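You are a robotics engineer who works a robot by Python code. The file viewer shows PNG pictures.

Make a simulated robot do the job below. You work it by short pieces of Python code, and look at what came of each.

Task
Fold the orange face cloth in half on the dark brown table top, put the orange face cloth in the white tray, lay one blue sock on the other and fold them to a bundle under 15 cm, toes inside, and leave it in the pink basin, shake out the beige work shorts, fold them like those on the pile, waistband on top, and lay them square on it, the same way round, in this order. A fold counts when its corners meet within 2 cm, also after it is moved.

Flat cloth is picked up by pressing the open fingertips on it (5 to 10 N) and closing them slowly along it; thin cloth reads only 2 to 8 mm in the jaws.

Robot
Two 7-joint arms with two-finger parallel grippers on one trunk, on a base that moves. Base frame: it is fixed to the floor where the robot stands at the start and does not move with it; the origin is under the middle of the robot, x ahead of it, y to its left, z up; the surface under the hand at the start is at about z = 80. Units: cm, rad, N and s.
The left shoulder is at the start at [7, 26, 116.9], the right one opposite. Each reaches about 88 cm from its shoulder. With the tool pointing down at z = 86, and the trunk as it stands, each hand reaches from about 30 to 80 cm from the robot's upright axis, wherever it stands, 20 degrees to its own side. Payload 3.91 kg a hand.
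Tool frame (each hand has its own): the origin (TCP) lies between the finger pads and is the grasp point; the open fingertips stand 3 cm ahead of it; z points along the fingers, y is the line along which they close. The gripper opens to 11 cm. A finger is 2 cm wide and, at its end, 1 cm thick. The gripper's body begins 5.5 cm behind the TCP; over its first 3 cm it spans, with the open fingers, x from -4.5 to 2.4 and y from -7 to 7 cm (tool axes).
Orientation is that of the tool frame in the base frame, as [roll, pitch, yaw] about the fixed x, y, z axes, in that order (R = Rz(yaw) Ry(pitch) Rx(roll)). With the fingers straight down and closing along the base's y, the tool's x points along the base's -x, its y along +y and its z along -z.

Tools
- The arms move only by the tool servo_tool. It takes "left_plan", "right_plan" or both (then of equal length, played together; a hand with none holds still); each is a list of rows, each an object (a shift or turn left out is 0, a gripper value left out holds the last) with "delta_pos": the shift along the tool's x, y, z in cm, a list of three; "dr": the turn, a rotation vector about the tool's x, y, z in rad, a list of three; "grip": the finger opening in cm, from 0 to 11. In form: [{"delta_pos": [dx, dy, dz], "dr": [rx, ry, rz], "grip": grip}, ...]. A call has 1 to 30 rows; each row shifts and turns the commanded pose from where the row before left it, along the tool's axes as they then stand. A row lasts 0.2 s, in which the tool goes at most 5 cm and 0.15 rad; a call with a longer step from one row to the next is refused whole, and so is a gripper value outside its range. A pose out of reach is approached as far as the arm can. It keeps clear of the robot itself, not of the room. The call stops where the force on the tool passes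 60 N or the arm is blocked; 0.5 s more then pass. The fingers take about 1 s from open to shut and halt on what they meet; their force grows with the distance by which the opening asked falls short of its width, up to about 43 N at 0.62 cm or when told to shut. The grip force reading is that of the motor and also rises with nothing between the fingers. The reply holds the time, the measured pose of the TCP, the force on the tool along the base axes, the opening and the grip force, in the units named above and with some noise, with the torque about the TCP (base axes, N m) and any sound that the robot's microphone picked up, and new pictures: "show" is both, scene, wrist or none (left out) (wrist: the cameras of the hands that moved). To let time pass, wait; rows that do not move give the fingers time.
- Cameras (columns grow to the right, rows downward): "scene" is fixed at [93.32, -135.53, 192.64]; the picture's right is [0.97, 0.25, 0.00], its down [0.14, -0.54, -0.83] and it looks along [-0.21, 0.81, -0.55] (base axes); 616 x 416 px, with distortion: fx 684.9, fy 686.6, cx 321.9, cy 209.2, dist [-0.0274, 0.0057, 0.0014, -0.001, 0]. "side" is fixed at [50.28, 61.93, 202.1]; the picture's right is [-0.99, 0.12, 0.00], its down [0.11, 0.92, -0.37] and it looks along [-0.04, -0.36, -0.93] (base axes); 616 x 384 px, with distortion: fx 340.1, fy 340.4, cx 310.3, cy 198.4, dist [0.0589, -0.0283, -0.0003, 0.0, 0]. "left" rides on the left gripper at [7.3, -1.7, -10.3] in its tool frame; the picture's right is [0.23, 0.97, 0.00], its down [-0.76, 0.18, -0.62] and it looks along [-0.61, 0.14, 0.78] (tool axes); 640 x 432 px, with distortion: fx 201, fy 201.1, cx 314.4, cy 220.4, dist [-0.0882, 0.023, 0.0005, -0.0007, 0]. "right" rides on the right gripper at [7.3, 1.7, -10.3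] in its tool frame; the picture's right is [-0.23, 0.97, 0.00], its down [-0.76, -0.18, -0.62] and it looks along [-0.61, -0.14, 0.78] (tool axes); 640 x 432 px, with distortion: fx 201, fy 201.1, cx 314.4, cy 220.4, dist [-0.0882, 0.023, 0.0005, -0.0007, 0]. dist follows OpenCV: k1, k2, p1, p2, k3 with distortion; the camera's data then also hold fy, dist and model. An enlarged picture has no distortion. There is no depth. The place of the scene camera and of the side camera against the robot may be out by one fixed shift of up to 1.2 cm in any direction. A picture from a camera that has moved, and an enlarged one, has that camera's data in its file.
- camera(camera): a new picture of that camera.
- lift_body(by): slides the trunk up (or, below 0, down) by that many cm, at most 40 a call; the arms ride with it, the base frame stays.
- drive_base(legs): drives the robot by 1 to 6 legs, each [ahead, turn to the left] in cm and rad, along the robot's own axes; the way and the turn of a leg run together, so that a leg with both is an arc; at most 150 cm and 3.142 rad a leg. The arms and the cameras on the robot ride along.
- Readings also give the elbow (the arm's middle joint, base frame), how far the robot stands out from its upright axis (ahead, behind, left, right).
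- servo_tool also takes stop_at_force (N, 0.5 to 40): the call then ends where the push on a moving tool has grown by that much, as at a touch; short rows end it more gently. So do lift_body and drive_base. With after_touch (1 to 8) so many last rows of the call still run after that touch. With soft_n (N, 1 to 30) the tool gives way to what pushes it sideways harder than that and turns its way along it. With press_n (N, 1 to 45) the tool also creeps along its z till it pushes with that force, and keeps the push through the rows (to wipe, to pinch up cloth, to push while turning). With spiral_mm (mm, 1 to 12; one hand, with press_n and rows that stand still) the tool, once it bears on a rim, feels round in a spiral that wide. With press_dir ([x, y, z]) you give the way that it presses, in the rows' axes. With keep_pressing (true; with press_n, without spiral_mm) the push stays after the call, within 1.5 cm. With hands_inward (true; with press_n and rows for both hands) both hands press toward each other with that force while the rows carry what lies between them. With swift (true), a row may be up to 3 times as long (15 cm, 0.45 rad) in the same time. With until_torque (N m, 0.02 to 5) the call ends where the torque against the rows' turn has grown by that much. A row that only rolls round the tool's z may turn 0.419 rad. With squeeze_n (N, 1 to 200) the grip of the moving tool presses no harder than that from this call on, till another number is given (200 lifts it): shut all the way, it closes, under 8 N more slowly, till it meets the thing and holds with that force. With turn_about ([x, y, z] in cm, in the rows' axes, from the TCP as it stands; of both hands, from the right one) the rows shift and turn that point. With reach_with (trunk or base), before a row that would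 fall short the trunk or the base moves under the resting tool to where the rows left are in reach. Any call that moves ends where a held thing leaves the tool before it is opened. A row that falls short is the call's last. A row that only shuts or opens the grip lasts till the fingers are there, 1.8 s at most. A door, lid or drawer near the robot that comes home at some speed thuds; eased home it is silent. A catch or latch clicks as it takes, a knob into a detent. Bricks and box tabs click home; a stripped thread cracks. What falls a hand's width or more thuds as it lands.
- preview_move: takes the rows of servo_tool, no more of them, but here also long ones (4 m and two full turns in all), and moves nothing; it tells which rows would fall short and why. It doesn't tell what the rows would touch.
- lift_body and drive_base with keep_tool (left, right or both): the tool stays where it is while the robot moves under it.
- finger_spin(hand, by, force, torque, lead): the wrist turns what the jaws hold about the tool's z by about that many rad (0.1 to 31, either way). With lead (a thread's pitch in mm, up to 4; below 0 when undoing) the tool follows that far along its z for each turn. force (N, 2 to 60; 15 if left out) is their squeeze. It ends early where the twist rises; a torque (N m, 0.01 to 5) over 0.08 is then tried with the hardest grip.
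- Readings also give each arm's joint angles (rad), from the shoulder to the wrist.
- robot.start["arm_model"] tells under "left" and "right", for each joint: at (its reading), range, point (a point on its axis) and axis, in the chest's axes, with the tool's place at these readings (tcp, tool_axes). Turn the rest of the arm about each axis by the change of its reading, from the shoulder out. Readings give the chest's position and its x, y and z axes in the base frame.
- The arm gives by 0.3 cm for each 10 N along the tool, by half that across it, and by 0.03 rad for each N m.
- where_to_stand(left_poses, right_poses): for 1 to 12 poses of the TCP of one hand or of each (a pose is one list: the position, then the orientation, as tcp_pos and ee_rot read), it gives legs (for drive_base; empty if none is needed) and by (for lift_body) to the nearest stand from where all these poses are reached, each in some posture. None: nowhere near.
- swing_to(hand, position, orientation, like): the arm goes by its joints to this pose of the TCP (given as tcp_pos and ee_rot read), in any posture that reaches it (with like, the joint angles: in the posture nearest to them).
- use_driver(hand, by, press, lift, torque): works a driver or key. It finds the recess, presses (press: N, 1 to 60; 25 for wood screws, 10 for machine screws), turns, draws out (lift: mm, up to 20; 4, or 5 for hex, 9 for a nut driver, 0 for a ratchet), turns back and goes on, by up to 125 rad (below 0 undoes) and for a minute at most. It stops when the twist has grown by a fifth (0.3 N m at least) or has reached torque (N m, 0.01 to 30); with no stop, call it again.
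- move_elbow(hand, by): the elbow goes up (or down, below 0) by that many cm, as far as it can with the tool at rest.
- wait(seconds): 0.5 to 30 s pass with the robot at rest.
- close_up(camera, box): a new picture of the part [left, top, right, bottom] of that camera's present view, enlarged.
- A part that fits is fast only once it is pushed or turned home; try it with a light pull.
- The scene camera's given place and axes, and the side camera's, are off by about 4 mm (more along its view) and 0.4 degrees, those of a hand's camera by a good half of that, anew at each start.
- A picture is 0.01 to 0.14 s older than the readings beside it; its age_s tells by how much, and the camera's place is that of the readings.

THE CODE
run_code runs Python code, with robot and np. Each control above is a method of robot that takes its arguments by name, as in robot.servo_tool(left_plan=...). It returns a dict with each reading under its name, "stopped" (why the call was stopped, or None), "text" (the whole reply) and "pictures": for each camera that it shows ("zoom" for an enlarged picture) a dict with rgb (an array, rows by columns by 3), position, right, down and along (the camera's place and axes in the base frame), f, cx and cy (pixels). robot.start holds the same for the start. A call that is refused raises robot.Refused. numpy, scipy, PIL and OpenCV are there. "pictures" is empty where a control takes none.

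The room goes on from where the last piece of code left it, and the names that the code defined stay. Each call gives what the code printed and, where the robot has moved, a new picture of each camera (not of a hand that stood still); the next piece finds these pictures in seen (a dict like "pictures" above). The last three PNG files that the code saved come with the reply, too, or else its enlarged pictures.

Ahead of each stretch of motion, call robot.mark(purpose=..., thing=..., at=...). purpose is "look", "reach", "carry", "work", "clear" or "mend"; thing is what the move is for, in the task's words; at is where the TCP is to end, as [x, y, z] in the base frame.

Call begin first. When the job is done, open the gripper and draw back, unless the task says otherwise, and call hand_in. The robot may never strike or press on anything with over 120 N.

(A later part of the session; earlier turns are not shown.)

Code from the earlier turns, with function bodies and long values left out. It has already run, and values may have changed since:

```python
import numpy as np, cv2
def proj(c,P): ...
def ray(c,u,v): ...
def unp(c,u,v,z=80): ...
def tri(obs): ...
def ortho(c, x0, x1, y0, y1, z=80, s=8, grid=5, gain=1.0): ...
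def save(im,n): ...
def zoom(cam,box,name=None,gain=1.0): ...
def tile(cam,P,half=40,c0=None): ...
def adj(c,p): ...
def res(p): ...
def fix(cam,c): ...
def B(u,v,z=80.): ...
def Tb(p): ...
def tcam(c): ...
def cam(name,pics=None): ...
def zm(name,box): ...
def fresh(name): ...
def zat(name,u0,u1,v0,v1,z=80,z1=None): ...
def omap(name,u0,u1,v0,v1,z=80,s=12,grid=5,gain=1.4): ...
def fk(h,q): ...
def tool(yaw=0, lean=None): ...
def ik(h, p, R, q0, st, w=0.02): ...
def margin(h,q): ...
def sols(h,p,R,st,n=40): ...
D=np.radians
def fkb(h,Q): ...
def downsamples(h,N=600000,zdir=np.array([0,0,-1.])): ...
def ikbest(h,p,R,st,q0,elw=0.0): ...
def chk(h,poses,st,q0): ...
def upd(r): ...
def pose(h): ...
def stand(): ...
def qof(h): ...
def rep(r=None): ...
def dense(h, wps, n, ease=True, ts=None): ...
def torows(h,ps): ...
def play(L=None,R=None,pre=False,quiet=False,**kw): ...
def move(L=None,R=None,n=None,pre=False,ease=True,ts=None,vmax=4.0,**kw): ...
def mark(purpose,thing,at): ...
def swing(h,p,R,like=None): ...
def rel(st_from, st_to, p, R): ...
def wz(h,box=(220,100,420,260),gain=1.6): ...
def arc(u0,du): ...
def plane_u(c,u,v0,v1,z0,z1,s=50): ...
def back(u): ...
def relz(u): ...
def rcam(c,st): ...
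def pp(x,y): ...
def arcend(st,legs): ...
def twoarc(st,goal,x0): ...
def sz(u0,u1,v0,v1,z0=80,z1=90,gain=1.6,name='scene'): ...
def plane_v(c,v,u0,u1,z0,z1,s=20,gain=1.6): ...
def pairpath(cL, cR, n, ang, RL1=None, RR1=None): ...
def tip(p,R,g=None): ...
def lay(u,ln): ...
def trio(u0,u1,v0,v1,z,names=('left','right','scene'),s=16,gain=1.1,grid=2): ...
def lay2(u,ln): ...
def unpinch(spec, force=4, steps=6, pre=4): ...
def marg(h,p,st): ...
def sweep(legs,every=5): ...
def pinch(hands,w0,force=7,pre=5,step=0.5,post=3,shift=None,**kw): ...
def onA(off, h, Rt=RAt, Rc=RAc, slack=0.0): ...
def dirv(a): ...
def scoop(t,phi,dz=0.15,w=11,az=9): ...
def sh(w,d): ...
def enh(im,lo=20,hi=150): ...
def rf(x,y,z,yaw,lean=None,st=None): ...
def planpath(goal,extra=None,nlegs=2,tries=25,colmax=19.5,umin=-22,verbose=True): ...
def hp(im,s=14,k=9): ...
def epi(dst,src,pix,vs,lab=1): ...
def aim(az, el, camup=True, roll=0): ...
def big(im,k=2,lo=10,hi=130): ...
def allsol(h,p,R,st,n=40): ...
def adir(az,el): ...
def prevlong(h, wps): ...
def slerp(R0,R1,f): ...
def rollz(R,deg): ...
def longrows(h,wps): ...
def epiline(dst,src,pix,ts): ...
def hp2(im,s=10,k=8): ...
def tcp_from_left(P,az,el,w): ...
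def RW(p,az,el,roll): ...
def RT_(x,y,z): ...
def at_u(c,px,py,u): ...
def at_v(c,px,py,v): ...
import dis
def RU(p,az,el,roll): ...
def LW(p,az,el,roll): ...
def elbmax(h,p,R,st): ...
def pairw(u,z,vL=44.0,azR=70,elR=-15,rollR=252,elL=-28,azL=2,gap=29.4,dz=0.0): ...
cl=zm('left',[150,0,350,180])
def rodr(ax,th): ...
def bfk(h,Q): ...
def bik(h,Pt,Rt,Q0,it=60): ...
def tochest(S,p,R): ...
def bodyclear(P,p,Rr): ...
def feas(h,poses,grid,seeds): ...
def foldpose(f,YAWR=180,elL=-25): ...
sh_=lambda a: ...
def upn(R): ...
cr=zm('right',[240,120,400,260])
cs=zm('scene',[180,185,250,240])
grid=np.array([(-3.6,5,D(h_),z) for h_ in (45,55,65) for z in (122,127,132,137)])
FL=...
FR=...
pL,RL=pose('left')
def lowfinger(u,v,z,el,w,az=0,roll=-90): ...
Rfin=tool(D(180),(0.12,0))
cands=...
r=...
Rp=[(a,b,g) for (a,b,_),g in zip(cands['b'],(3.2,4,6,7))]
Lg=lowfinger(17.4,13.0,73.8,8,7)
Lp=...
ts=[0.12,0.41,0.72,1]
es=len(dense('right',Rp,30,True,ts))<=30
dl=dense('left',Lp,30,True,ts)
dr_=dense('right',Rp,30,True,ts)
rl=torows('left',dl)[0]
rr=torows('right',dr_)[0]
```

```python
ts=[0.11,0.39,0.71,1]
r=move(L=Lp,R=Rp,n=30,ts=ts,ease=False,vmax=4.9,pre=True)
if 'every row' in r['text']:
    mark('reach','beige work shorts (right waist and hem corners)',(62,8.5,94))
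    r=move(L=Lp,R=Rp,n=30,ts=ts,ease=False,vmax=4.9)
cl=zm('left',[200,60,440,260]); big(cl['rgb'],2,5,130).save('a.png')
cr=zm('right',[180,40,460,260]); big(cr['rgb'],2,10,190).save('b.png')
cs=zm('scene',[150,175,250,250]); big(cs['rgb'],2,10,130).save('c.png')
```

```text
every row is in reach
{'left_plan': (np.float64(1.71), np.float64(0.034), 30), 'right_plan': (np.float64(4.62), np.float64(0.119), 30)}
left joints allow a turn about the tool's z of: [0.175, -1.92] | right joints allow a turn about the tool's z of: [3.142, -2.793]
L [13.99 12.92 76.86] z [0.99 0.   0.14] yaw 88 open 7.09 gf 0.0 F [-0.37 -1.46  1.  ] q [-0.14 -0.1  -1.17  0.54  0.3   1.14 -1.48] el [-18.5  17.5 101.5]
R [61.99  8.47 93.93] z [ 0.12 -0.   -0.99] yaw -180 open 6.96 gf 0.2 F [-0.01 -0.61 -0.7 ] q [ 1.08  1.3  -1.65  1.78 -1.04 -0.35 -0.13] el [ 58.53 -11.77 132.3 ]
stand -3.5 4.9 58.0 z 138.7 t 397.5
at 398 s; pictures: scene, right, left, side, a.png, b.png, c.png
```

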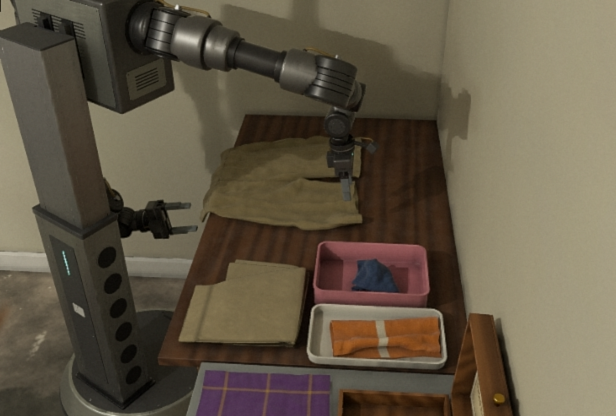

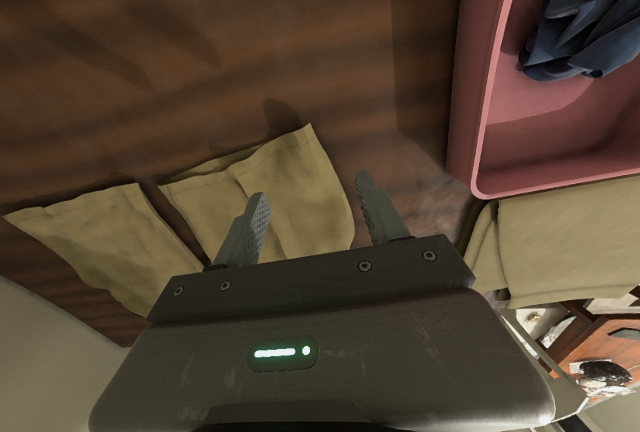

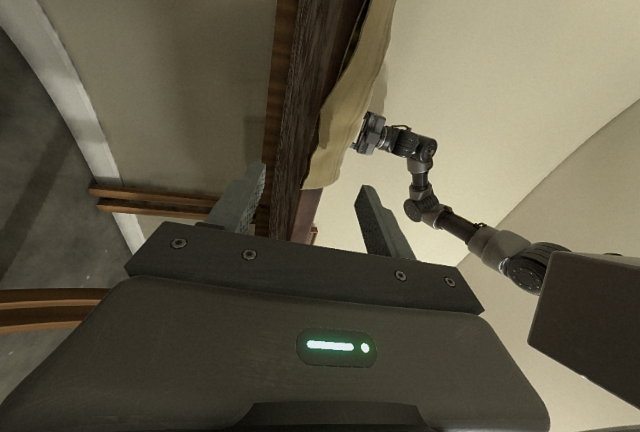

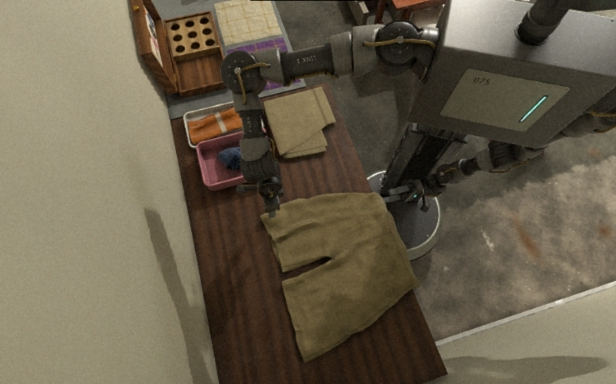

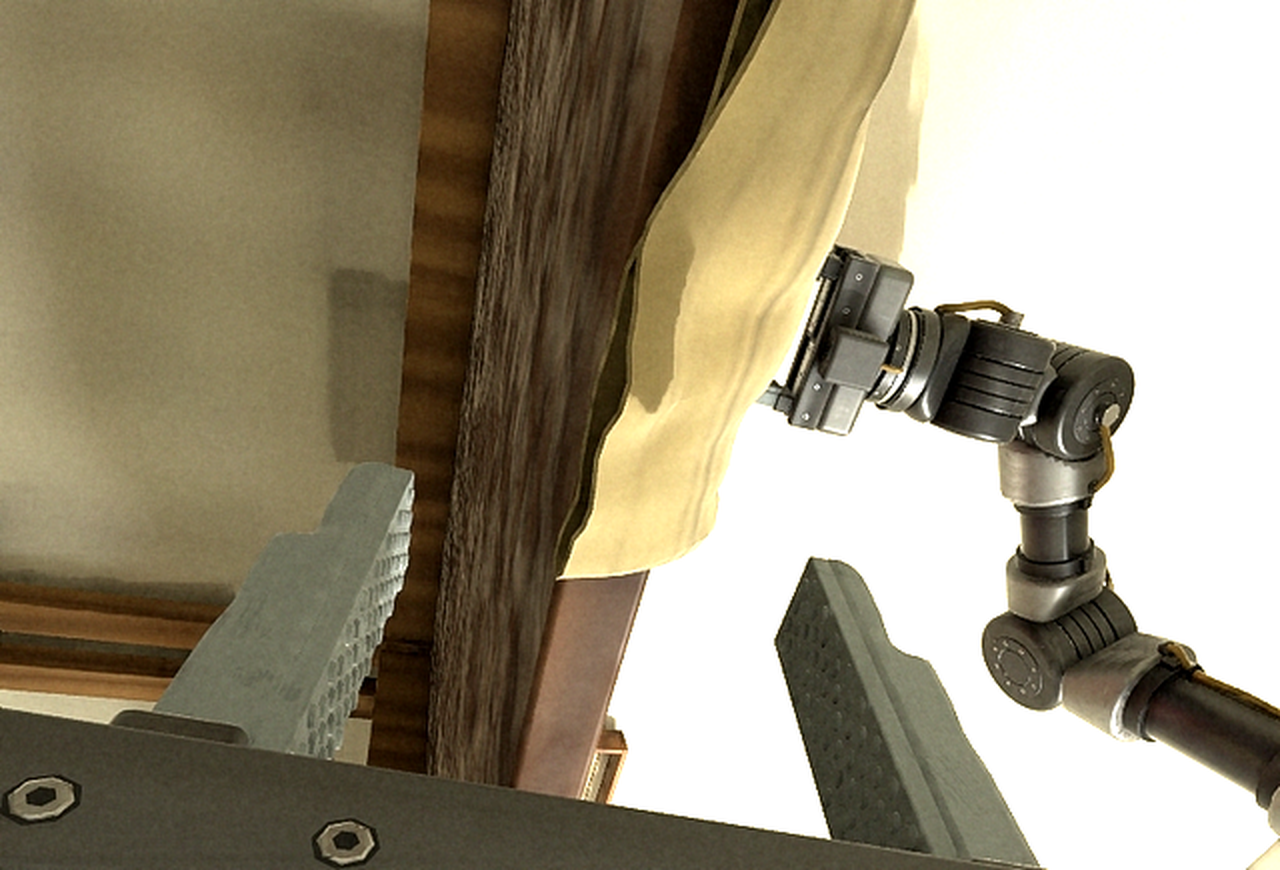

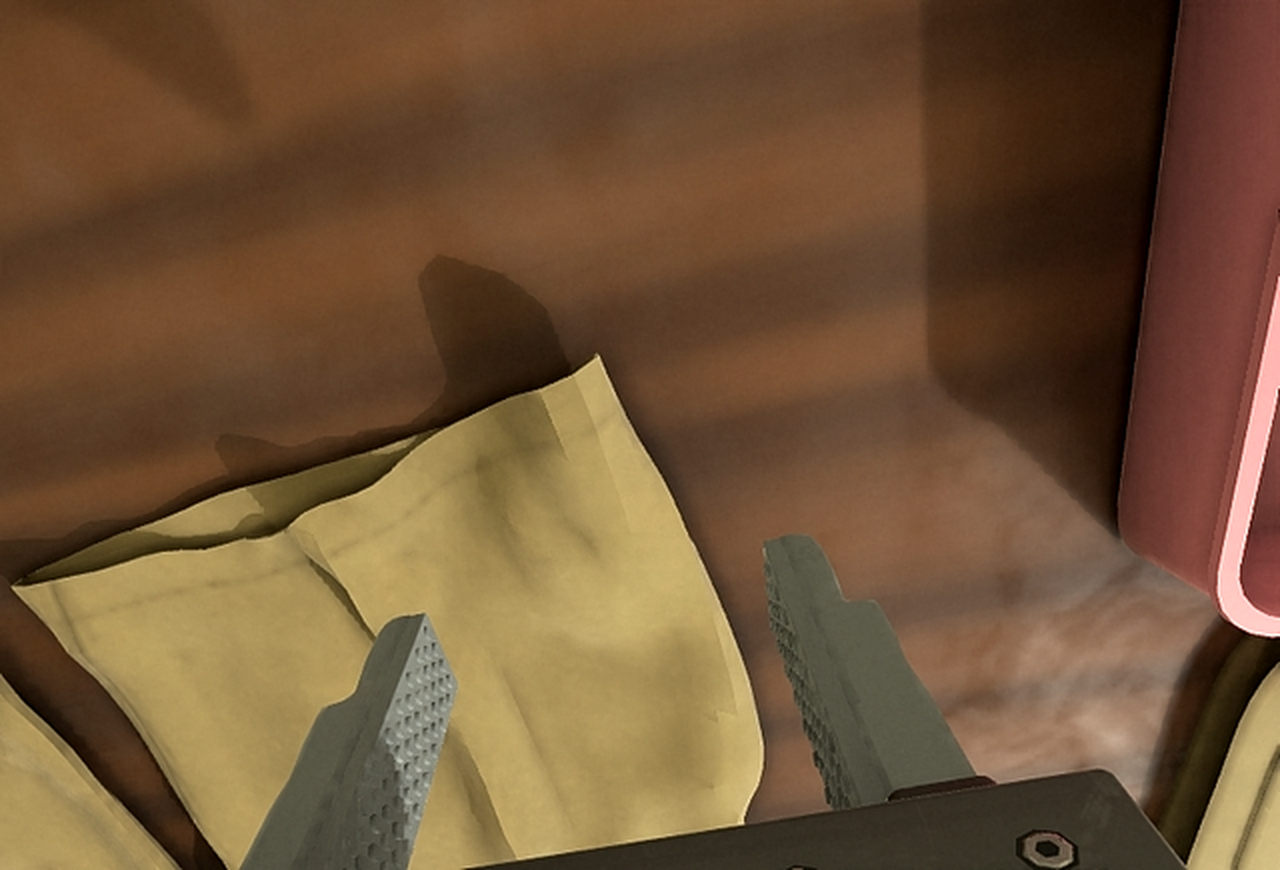

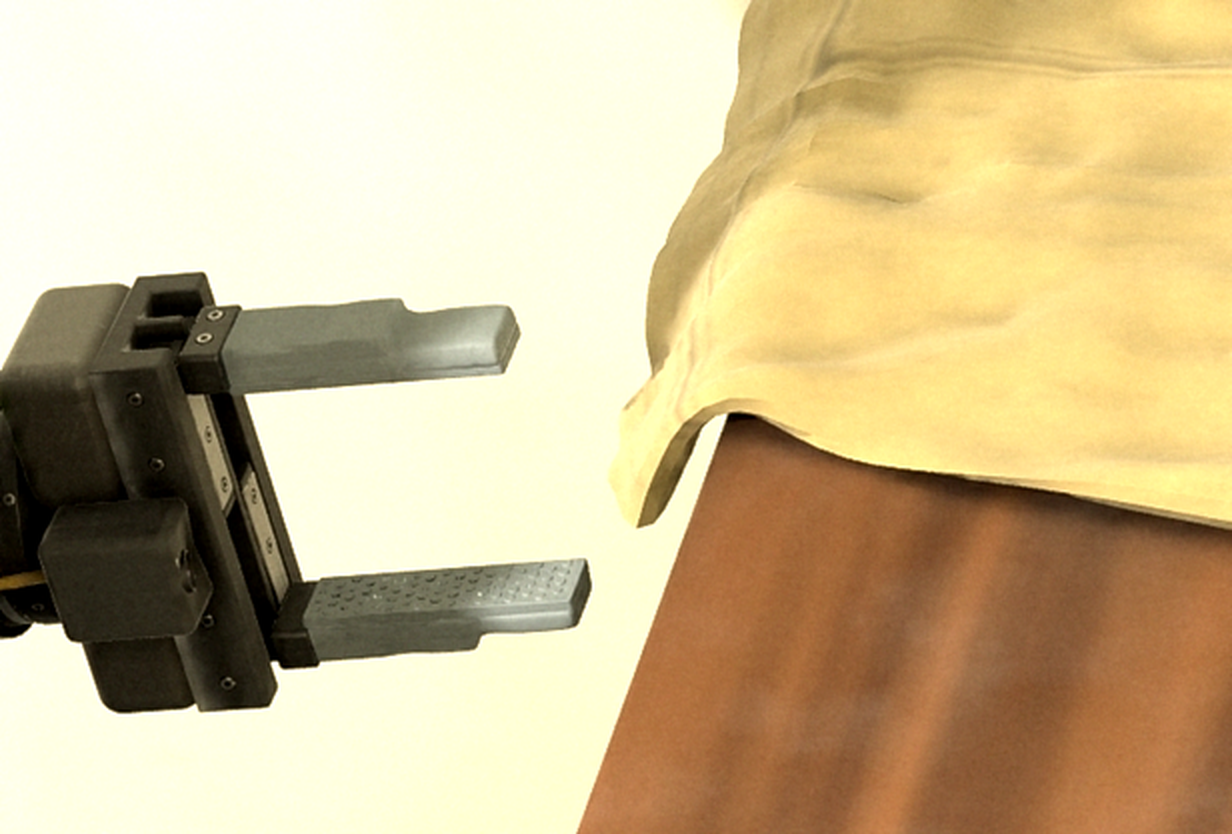

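```python
print('top edge z=80:',[unp(cl,px/2,py/2,80).round(2) for px,py in [(648,575),(580,790)]])
print('low edge z=77:',[unp(cl,px/2,py/2,77).round(2) for px,py in [(555,590),(517,780)]], cl['position'])
print('rim corner',tri([(cs,645/2,525/2),(cl,557/2,578/2)]))
print('rim outer',tri([(cs,611/2,470/2),(cl,597/2,470/2)]), tri([(cs,625/2,407/2),(cl,628/2,390/2)]))
for px,py in [(565,540),(587,450),(605,350)]: print('inner rim',[tuple(at_u(cl,px,py,u).round(1)) for u in (20,21,22)])
cs2=zm('scene',[315,180,385,240])
print('hem corner',tri([(cs2,783/2,553/2),(cr,598/2,355/2)]), tri([(cs2,770/2,472/2),(cr,542/2,392/2)]))
print('inner corner',tri([(cs2,686/2,14/2),(cr,15/2,587/2)]))
for px,py in [(630,430),(680,520),(730,630),(763,750)]: print(unp(cr,px/2,py/2,81.2).round(1))
print('ridge',tri([(cs2,686/2,260/2),(cr,290/2,528/2)]))
cr3=zm('right',[0,150,200,300]); big(cr3['rgb'],2,10,190).save('a.png')
```

```text
top edge z=80: [array([23.37,  9.37, 80.  ]), array([23.71,  0.44, 80.  ])]
low edge z=77: [array([20.68, 10.12, 77.  ]), array([20.05,  4.32, 77.  ])] [ 4.03 20.17 73.72]
rim corner (array([20.47, 10.61, 76.97]), [np.float64(0.04123647346985352), np.float64(0.04123647346984515)])
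rim outer (array([18.86, 13.85, 76.74]), [np.float64(0.24463460995770933), np.float64(0.24463460995771552)]) (array([18.86, 15.63, 77.19]), [np.float64(0.05146372377157809), np.float64(0.05146372377159949)])
inner rim [(np.float64(20.0), np.float64(11.8), np.float64(76.8)), (np.float64(21.0), np.float64(11.3), np.float64(77.0)), (np.float64(22.0), np.float64(10.8), np.float64(77.2))]
inner rim [(np.float64(20.0), np.float64(13.9), np.float64(76.9)), (np.float64(21.0), np.float64(13.5), np.float64(77.1)), (np.float64(22.0), np.float64(13.1), np.float64(77.3))]
inner rim [(np.float64(20.0), np.float64(15.9), np.float64(76.8)), (np.float64(21.0), np.float64(15.6), np.float64(77.0)), (np.float64(22.0), np.float64(15.4), np.float64(77.2))]
hem corner (array([66.39,  8.41, 81.69]), [np.float64(0.3743488146576816), np.float64(0.37434881465767966)]) (array([65.98, 10.11, 82.52]), [np.float64(0.4592983175067779), np.float64(0.4592983175067526)])
inner corner (array([63.79, 29.98, 81.15]), [np.float64(0.41028862263706606), np.float64(0.4102886226370636)])
[63.7  8.  81.2]
[60.7  7.  81.2]
[56.4  6.  81.2]
[51.1  5.5 81.2]
ridge (array([63.92, 19.2 , 81.75]), [np.float64(0.588396018079748), np.float64(0.5883960180797462)])
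at 398 s; pictures: a.png
```

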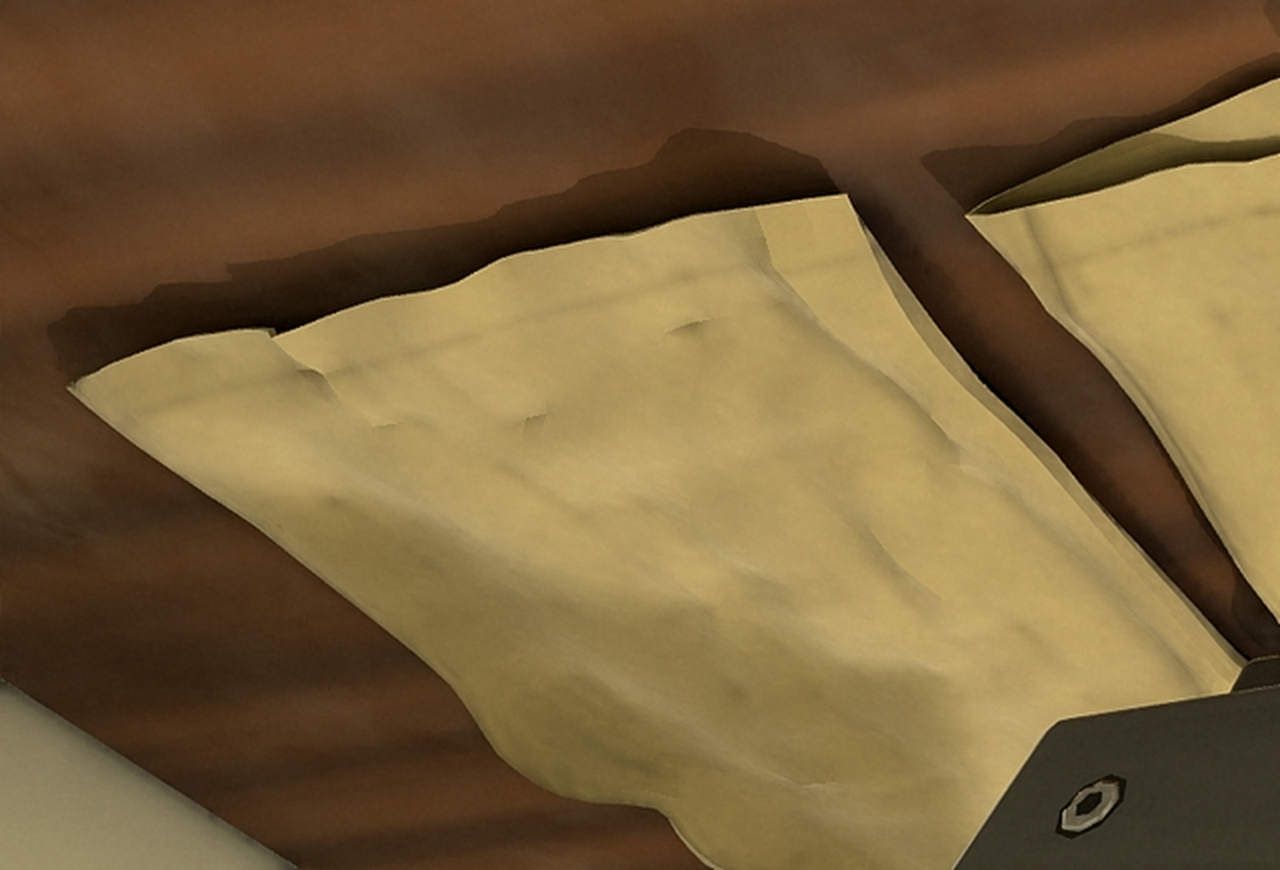

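```python
Lp=[lowfinger(20.0,13.0,75.0,8,7),lowfinger(22.0,13.0,76.0,8,7),lowfinger(21.9,13.0,77.3,8,6.5),lowfinger(20.9,13.0,78.8,4,5.5),lowfinger(21.0,13.0,80.2,-2,4.5),lowfinger(21.9,13.0,80.5,-6,4.0)]
Rq=tool(D(180),(0.10,0.07))
tipR=np.array([64.3,9.2,80.9])
Rp=[tip(tipR+np.array([-0.8,-0.2,7]),Rq,6),tip(tipR+np.array([-0.6,-0.2,5.5]),Rq,5.5),tip(tipR+np.array([-0.4,-0.2,4.2]),Rq,5.0),tip(tipR+np.array([-0.2,-0.1,3]),Rq,5.0),tip(tipR+np.array([0,0,1.5]),Rq,5.0),tip(tipR,Rq,5.0)]
ts=[0.17,0.33,0.48,0.65,0.82,1]
r=move(L=Lp,R=Rp,n=20,ts=ts,pre=True)
if 'every row' in r['text']:
    r=move(L=Lp,R=Rp,n=20,ts=ts)
cl=zm('left',[200,60,440,260]); big(cl['rgb'],2,5,130).save('a.png')
cr=zm('right',[200,90,420,260]); big(cr['rgb'],2,10,170).save('b.png')
cs=zm('scene',[165,180,245,240]); big(cs['rgb'],2,10,130).save('c.png')
```

```text
every row is in reach
{'left_plan': (np.float64(0.94), np.float64(0.034), 20), 'right_plan': (np.float64(1.11), np.float64(0.024), 20)}
left joints allow a turn about the tool's z of: [2.269, -2.443] | right joints allow a turn about the tool's z of: [3.491, -2.967]
L [19.07 13.01 82.81] z [ 0.99 -0.   -0.1 ] yaw -91 open 3.99 gf 0.1 F [-0.61 -1.11  0.8 ] q [-0.21  0.07 -1.18  1.25  0.19  0.38 -1.66] el [-25.51  18.61 101.3 ]
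R [64.    8.98 83.88] z [ 0.09  0.07 -0.99] yaw 180 open 5.04 gf 0.1 F [-0.23 -0.16 -0.3 ] q [ 0.88  1.17 -1.68  1.46 -0.69 -0.24 -0.34] el [ 57.81  -9.09 127.01]
stand -3.5 4.9 58.0 z 138.6 t 402.3
at 402 s; pictures: scene, right, left, side, a.png, b.png, c.png
```

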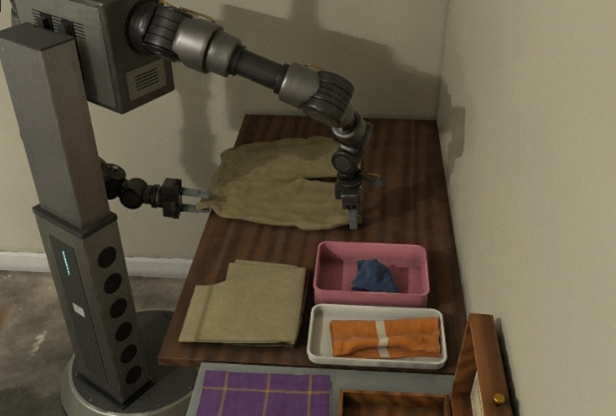

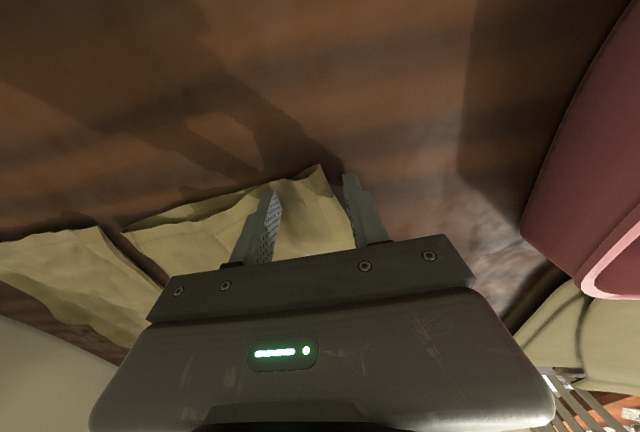

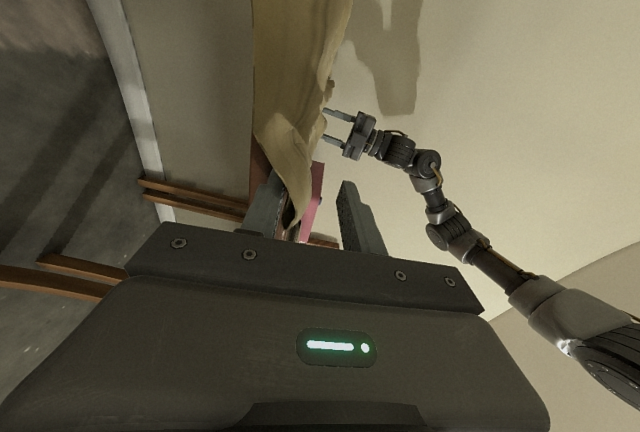

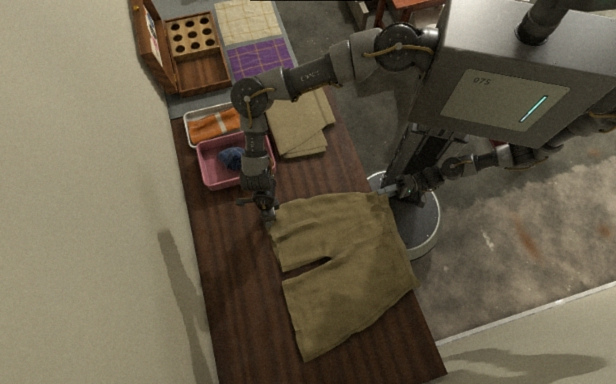

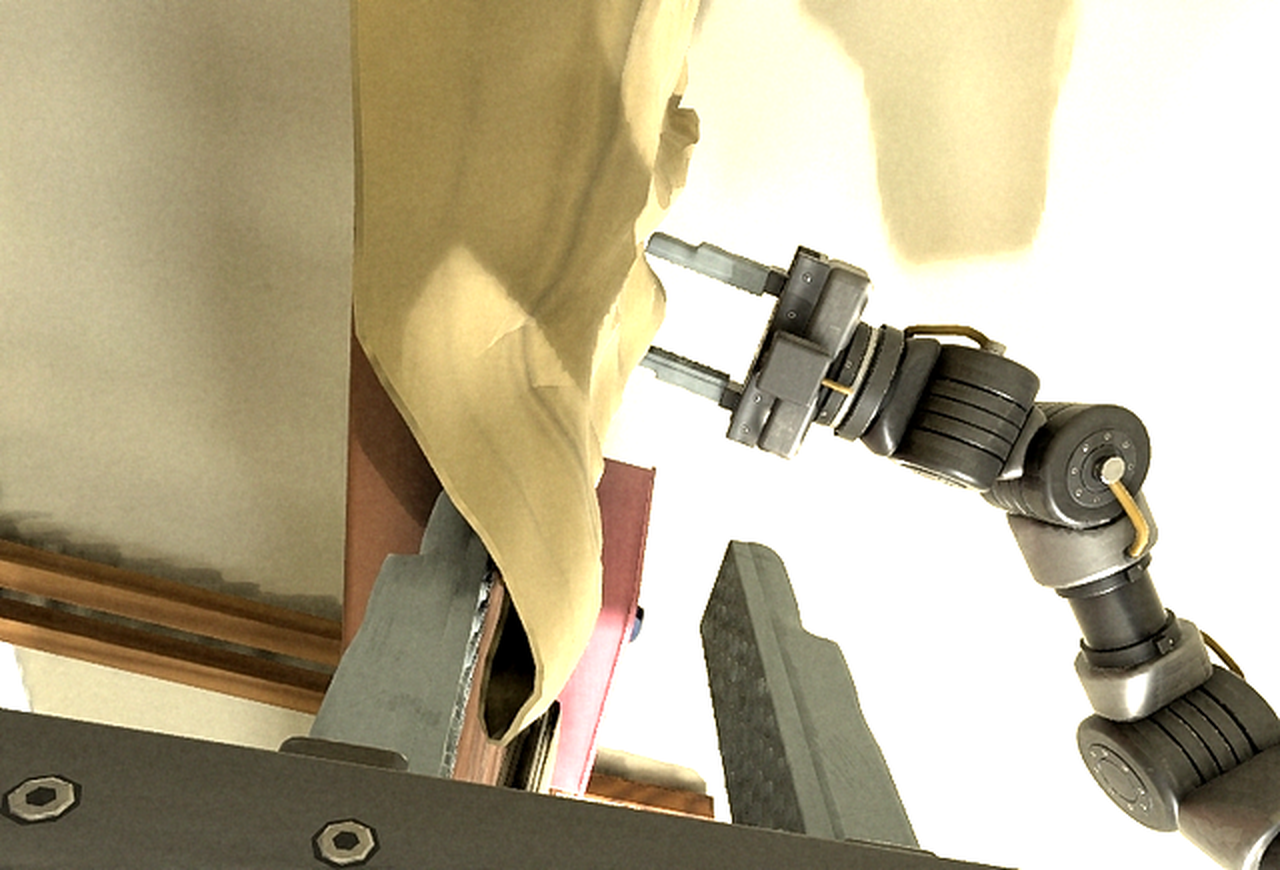

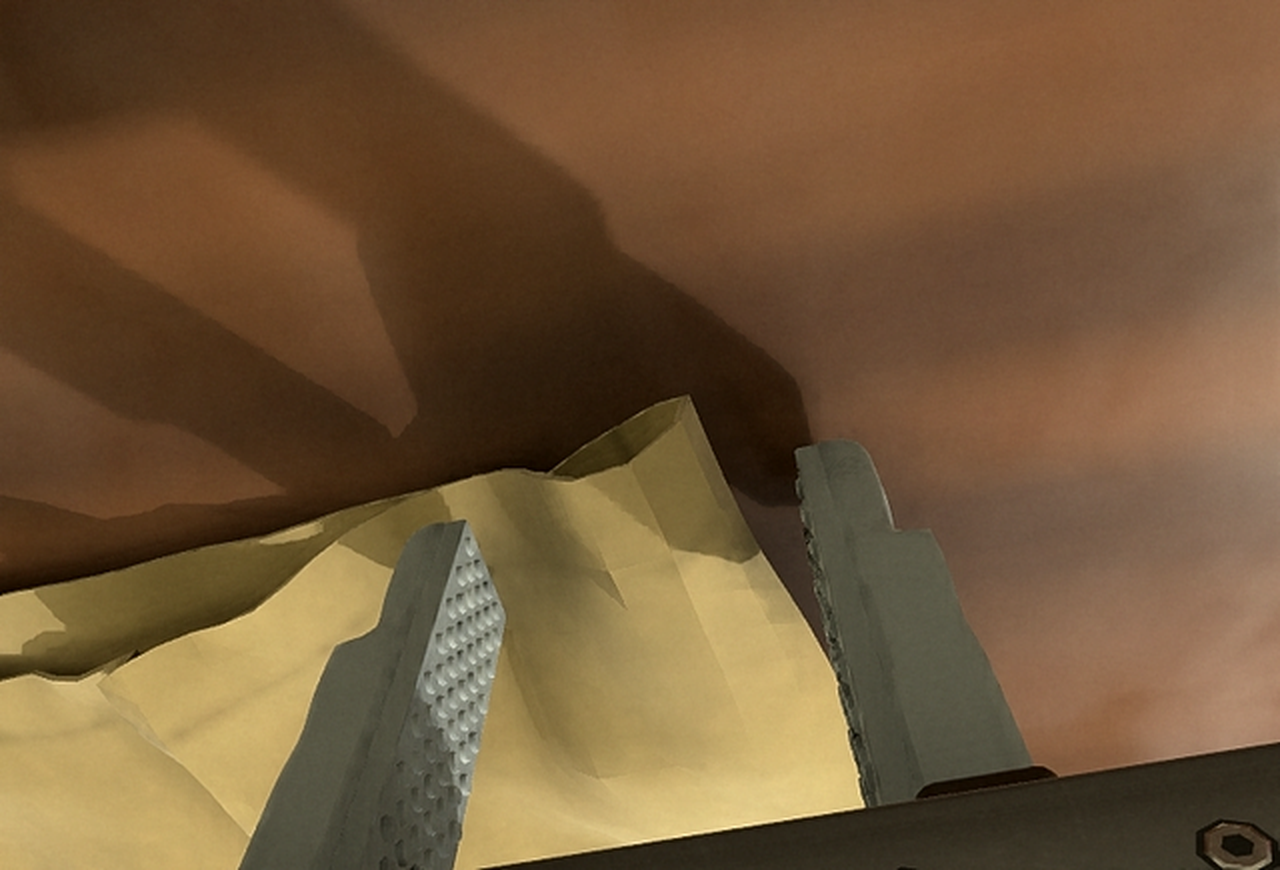

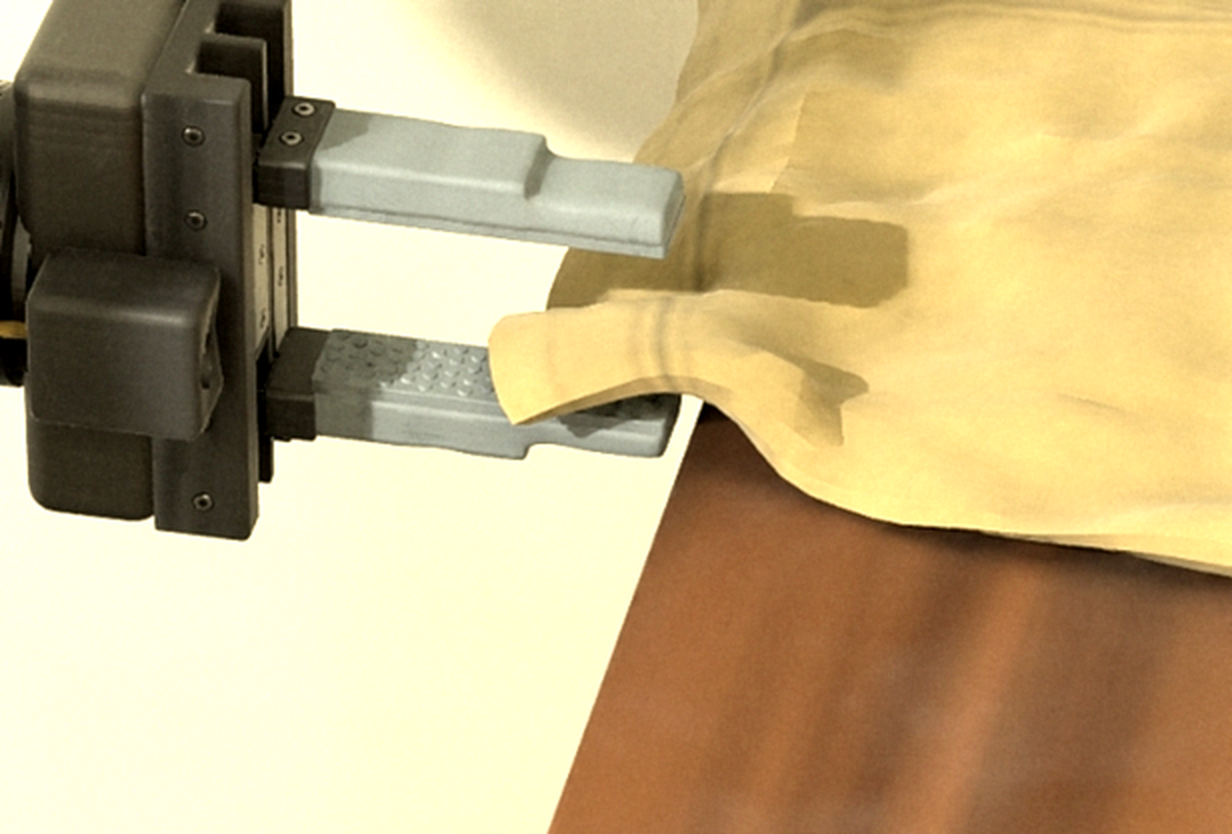

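```python
ps=[lowfinger(21.9,13.0,80.5+0.1*i,-6,w) for i,w in enumerate([3.2,2.3,1.4,0.4,0.4,0.4])]
ps=[(p,R_,g) for (p,R_,_),g in zip(ps,[3.2,2.3,1.4,0,0,0])]
r=play(L=ps)
r=pinch(['right'],5.0,force=7,shift={'right':np.array([0,2.2,0])})
cl=zm('left',[200,60,440,260]); big(cl['rgb'],2,5,130).save('a.png')
cr=zm('right',[200,90,420,260]); big(cr['rgb'],2,10,170).save('b.png')
cs=zm('scene',[315,180,385,240]); big(cs['rgb'],2,10,130).save('c.png')
```

```text
left joints allow a turn about the tool's z of: [2.269, -2.443]
L [19.02 12.95 81.48] z [ 0.99 -0.   -0.11] yaw -91 open 0.31 gf 42.6 F [-0.52 -1.12  0.7 ] q [-0.21  0.05 -1.18  1.19  0.19  0.42 -1.65] el [-24.71  18.56 101.3 ]
R [64.01  9.   83.9 ] z [ 0.1   0.07 -0.99] yaw 180 open 5.04 gf 0.1 F [-0.12 -0.08 -0.3 ] q [ 0.88  1.17 -1.68  1.46 -0.69 -0.24 -0.34] el [ 57.81  -9.09 127.01]
stand -3.5 4.9 58.0 z 138.6 t 403.7
left_mean force: [-0.14, -1.37, 0.84] | right_mean force: [0.68, -1.13, 6.3] | right joints allow a turn about the tool's z of: [3.665, -2.967]
L [18.89 12.98 81.5 ] z [ 0.99 -0.   -0.11] yaw -91 open 0.31 gf 42.2 F [-0.44 -1.24  0.9 ] q [-0.21  0.05 -1.18  1.19  0.19  0.42 -1.65] el [-24.81  18.58 101.3 ]
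R [64.07 11.26 83.43] z [ 0.1   0.07 -0.99] yaw 180 open 0.49 gf 10.0 F [-0.04 -1.31  6.7 ] q [ 0.89  1.11 -1.67  1.41 -0.72 -0.25 -0.33] el [ 57.77  -7.15 126.1 ]
stand -3.5 4.9 58.0 z 138.6 t 407.7
at 408 s; pictures: scene, right, left, side, a.png, b.png, c.png
```

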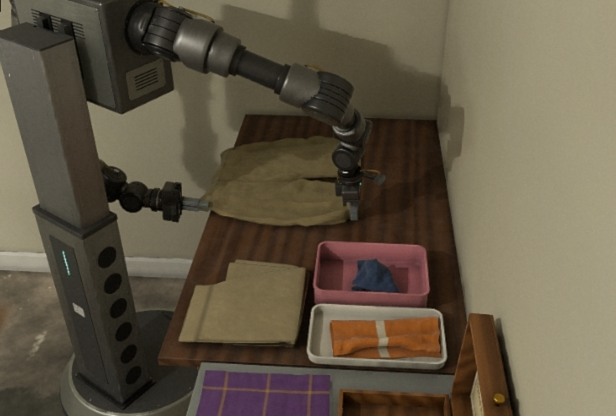

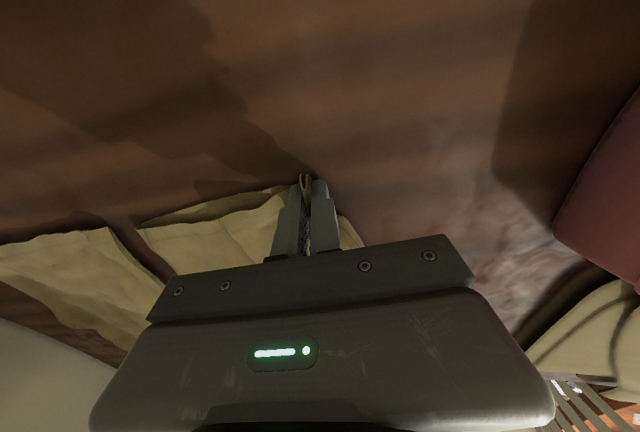

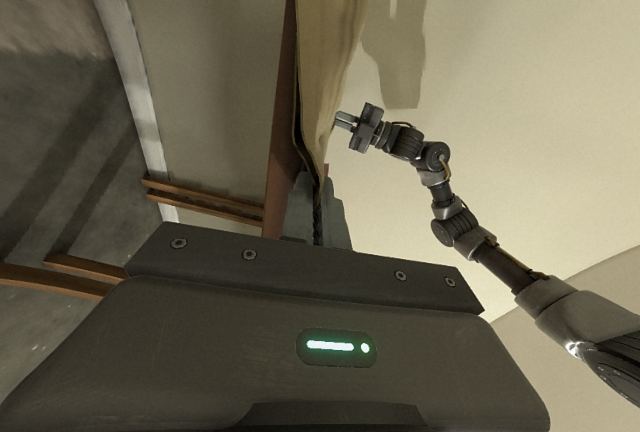

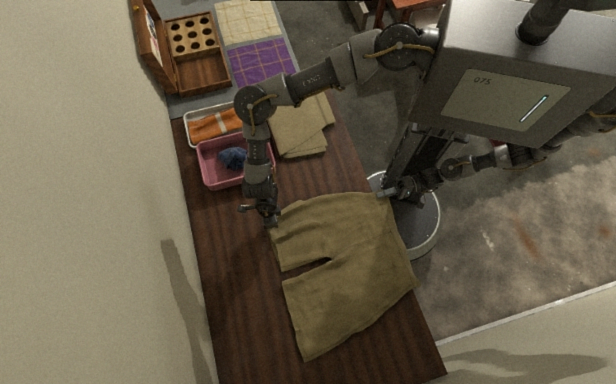

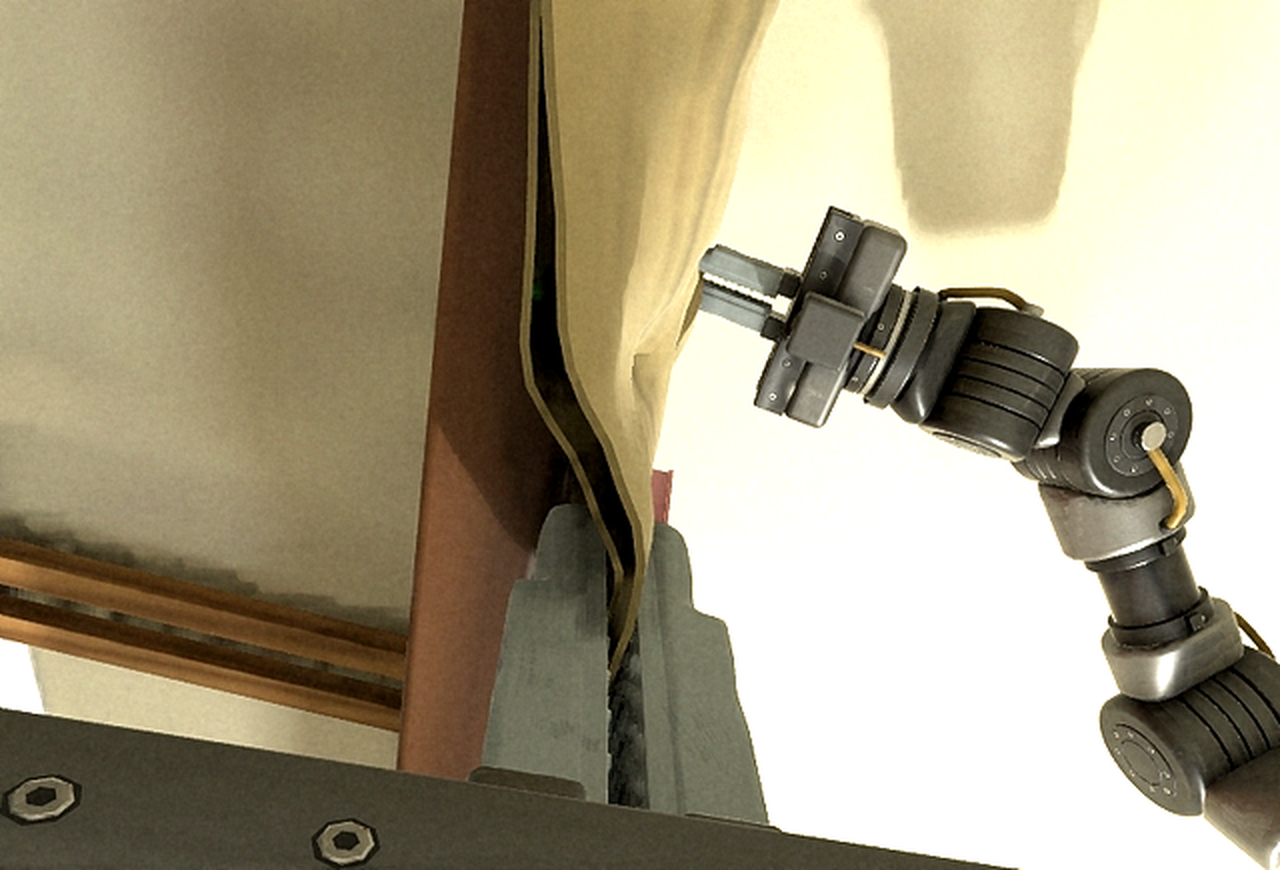

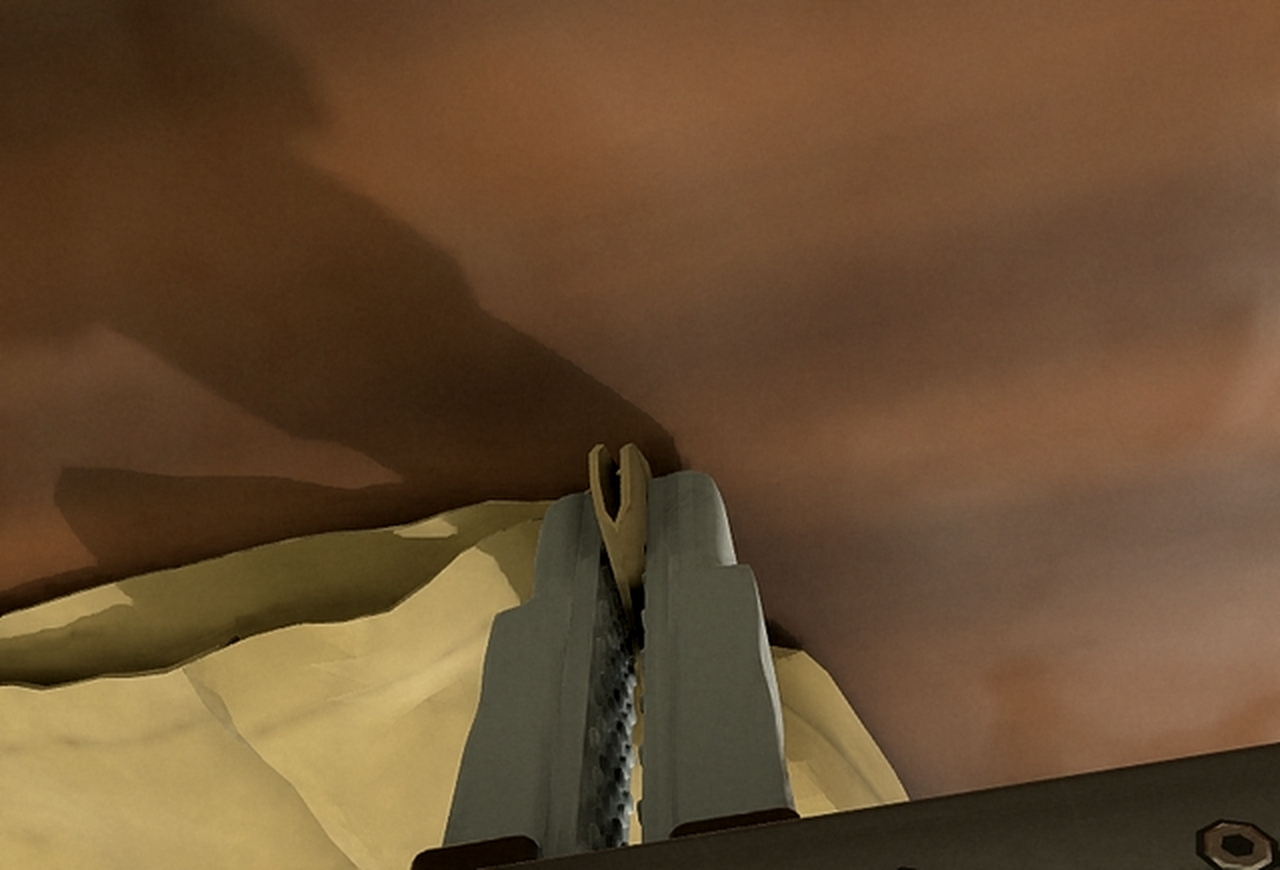

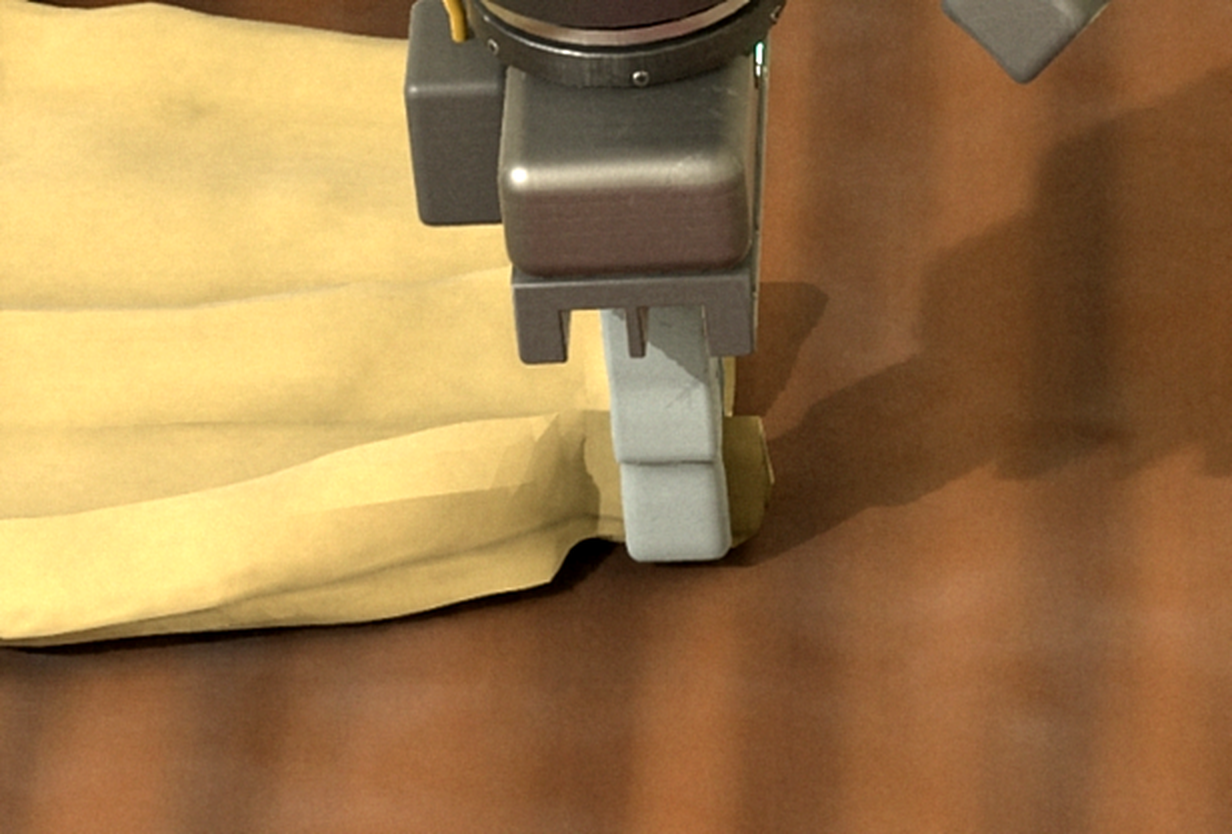

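```python
st=stand()
def foldp(f):
    th=np.pi*f; e=2/(1.55 if f<0.5 else 1.35)
    cx=-np.sign(np.cos(th))*abs(np.cos(th))**e; sy=abs(np.sin(th))**e
    el=np.interp(f,[0,0.3,0.7,1],[-6,-18,-18,-14])
    Rl=rollz(aim(0,el,True),-90-180*np.interp(f,[0,0.25,0.5,0.75,1],[0,0.3,0.5,0.72,1]))
    tl=np.array([22.0+0.4*np.sin(th),29.0+16*cx,81.3+np.interp(f,[0,1],[0,1.6])+14*sy])
    du=np.interp(f,[0,0.25,0.5,0.7,1],[0.1,0.3,0.42,0.45,0.25]); dv=np.interp(f,[0,0.2,0.5,0.7,0.85,1],[0.07,0.3,0.2,0.1,-0.15,-0.4])
    Rr=tool(D(180+13*f),(du,dv))
    tr=np.array([np.interp(f,[0,0.4,1],[64.3,63.0,63.0]),33+(21.6 if f<0.5 else 23.8)*cx,80.5+np.interp(f,[0,1],[0,2.3])+24.8*sy])
    return tip(tl,Rl),tip(tr,Rr)
fs=np.array([0,.2,.4,.5,.6,.68,.76,.85,.93,1])
legs=[(0,0)]+[(a,t) for a in (12,16,20,24) for t in (0,8,16)]
grid=np.array([list(arcend(st,[[a,D(t)]]))[:3]+[z] for a,t in legs for z in (138.6,133)])
FL=feas('left',[foldp(f)[0][:2] for f in fs],grid,[[[0.5,0.6,-1.8,1.8,0.7,-0.5,-0.6+3*f],[0,0.3,-1.2,1.9,0.3,-0.2,-1.6+3*f]] for f in fs])
FR=feas('right',[foldp(f)[1][:2] for f in fs],grid,[[[1.6,0.2,-1.7,1.2,-1,0.1,0.5],[1.0,1.0,-1.7,1.5,-0.7,-0.2,0]] for f in fs])
print(fs)
for g,a,b in zip(grid,FL,FR): print(g[[0,1,3]].round(1),round(np.degrees(g[2])),sh_(a),sh_(b),round(a[-1],2),round(b[-1],2))
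```

```text
Traceback (most recent call last):
  File "code157", line 14, in <module>
    grid=np.array([list(arcend(st,[[a,D(t)]]))[:3]+[z] for a,t in legs for z in (138.6,133)])
ValueError: setting an array element with a sequence. The requested array has an inhomogeneous shape after 2 dimensions. The detected shape was (26, 4) + inhomogeneous part.
at 408 s; pictures: none, as the robot has not moved
```

```python
def arcto(s,legs):
    u,v,h=s[0],s[1],s[2]
    for a,t in legs:
        if abs(t)<1e-6: u+=a*np.cos(h); v+=a*np.sin(h)
        else: u+=a/t*(np.sin(h+t)-np.sin(h)); v-=a/t*(np.cos(h+t)-np.cos(h)); h+=t
    return [u,v,h]
grid=np.array([arcto(st,[[a,D(t)]])+[z] for a,t in legs for z in (138.6,133)])
FL=feas('left',[foldp(f)[0][:2] for f in fs],grid,[[[0.5,0.6,-1.8,1.8,0.7,-0.5,-0.6+3*f],[0,0.3,-1.2,1.9,0.3,-0.2,-1.6+3*f]] for f in fs])
FR=feas('right',[foldp(f)[1][:2] for f in fs],grid,[[[1.6,0.2,-1.7,1.2,-1,0.1,0.5],[1.0,1.0,-1.7,1.5,-0.7,-0.2,0]] for f in fs])
print(fs)
for g,a,b in zip(grid,FL,FR): print(g[[0,1,3]].round(1),round(np.degrees(g[2])),sh_(a),sh_(b),round(a[-1],2),round(b[-1],2))
```

```text
[0.   0.2  0.4  0.5  0.6  0.68 0.76 0.85 0.93 1.  ]
[ -3.5   4.9 138.6] 58 ########## #######... 0.78 -1.0
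[ -3.5   4.9 133. ] 58 ########## #######... 0.86 -1.0
[  2.9  15.1 138.6] 58 ..######## ########.. 0.87 -1.0
[  2.9  15.1 133. ] 58 ..######## ########.. 0.76 -1.0
[  2.1  15.5 138.6] 66 ..######## ########.. 0.8 -1.0
[  2.1  15.5 133. ] 66 ..######## ##++####+. 0.82 -1.0
[  1.4  15.8 138.6] 74 ..######## ##+.+####. 0.69 -1.0
[  1.4  15.8 133. ] 74 ..######## ##+..+###. 0.76 -1.0
[  5.   18.5 138.6] 58 ...####### ##+#####.. 0.89 -1.0
[  5.   18.5 133. ] 58 ...####### ##.+####+. 0.71 -1.0
[  4.   19.  138.6] 66 ...####### ##++#####. 0.81 -1.0
[  4.  19. 133.] 66 ...####### ##..+####. 0.77 -1.0
[  3.   19.5 138.6] 74 ..######## ##+.+####. 0.72 -1.0
[  3.   19.5 133. ] 74 ..######## ##...+#### 0.78 0.18
[  7.1  21.9 138.6] 58 ....###### ##..#####. 0.88 -1.0
[  7.1  21.9 133. ] 58 ....###### ##..+####. 0.68 -1.0
[  5.9  22.5 138.6] 66 ....###### ##..+####+ 0.83 0.03
[  5.9  22.5 133. ] 66 ....###### ##...+#### 0.72 0.16
[  4.6  23.1 138.6] 74 ...####### ##...+#### 0.75 0.24
[  4.6  23.1 133. ] 74 ....###### ##...+#### 0.77 0.2
[  9.2  25.3 138.6] 58 .....##### ##...####+ 0.86 0.01
[  9.2  25.3 133. ] 58 .....##### #+...+#### 0.65 0.15
[  7.8  26.1 138.6] 66 .....##### ##...+#### 0.85 0.21
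[  7.8  26.1 133. ] 66 .....##### ##....#### 0.69 0.19
[  6.2  26.8 138.6] 74 .....##### ##...+#### 0.78 0.26
[  6.2  26.8 133. ] 74 .....##### ##....+### 0.73 0.22
at 408 s; pictures: none, as the robot has not moved
```

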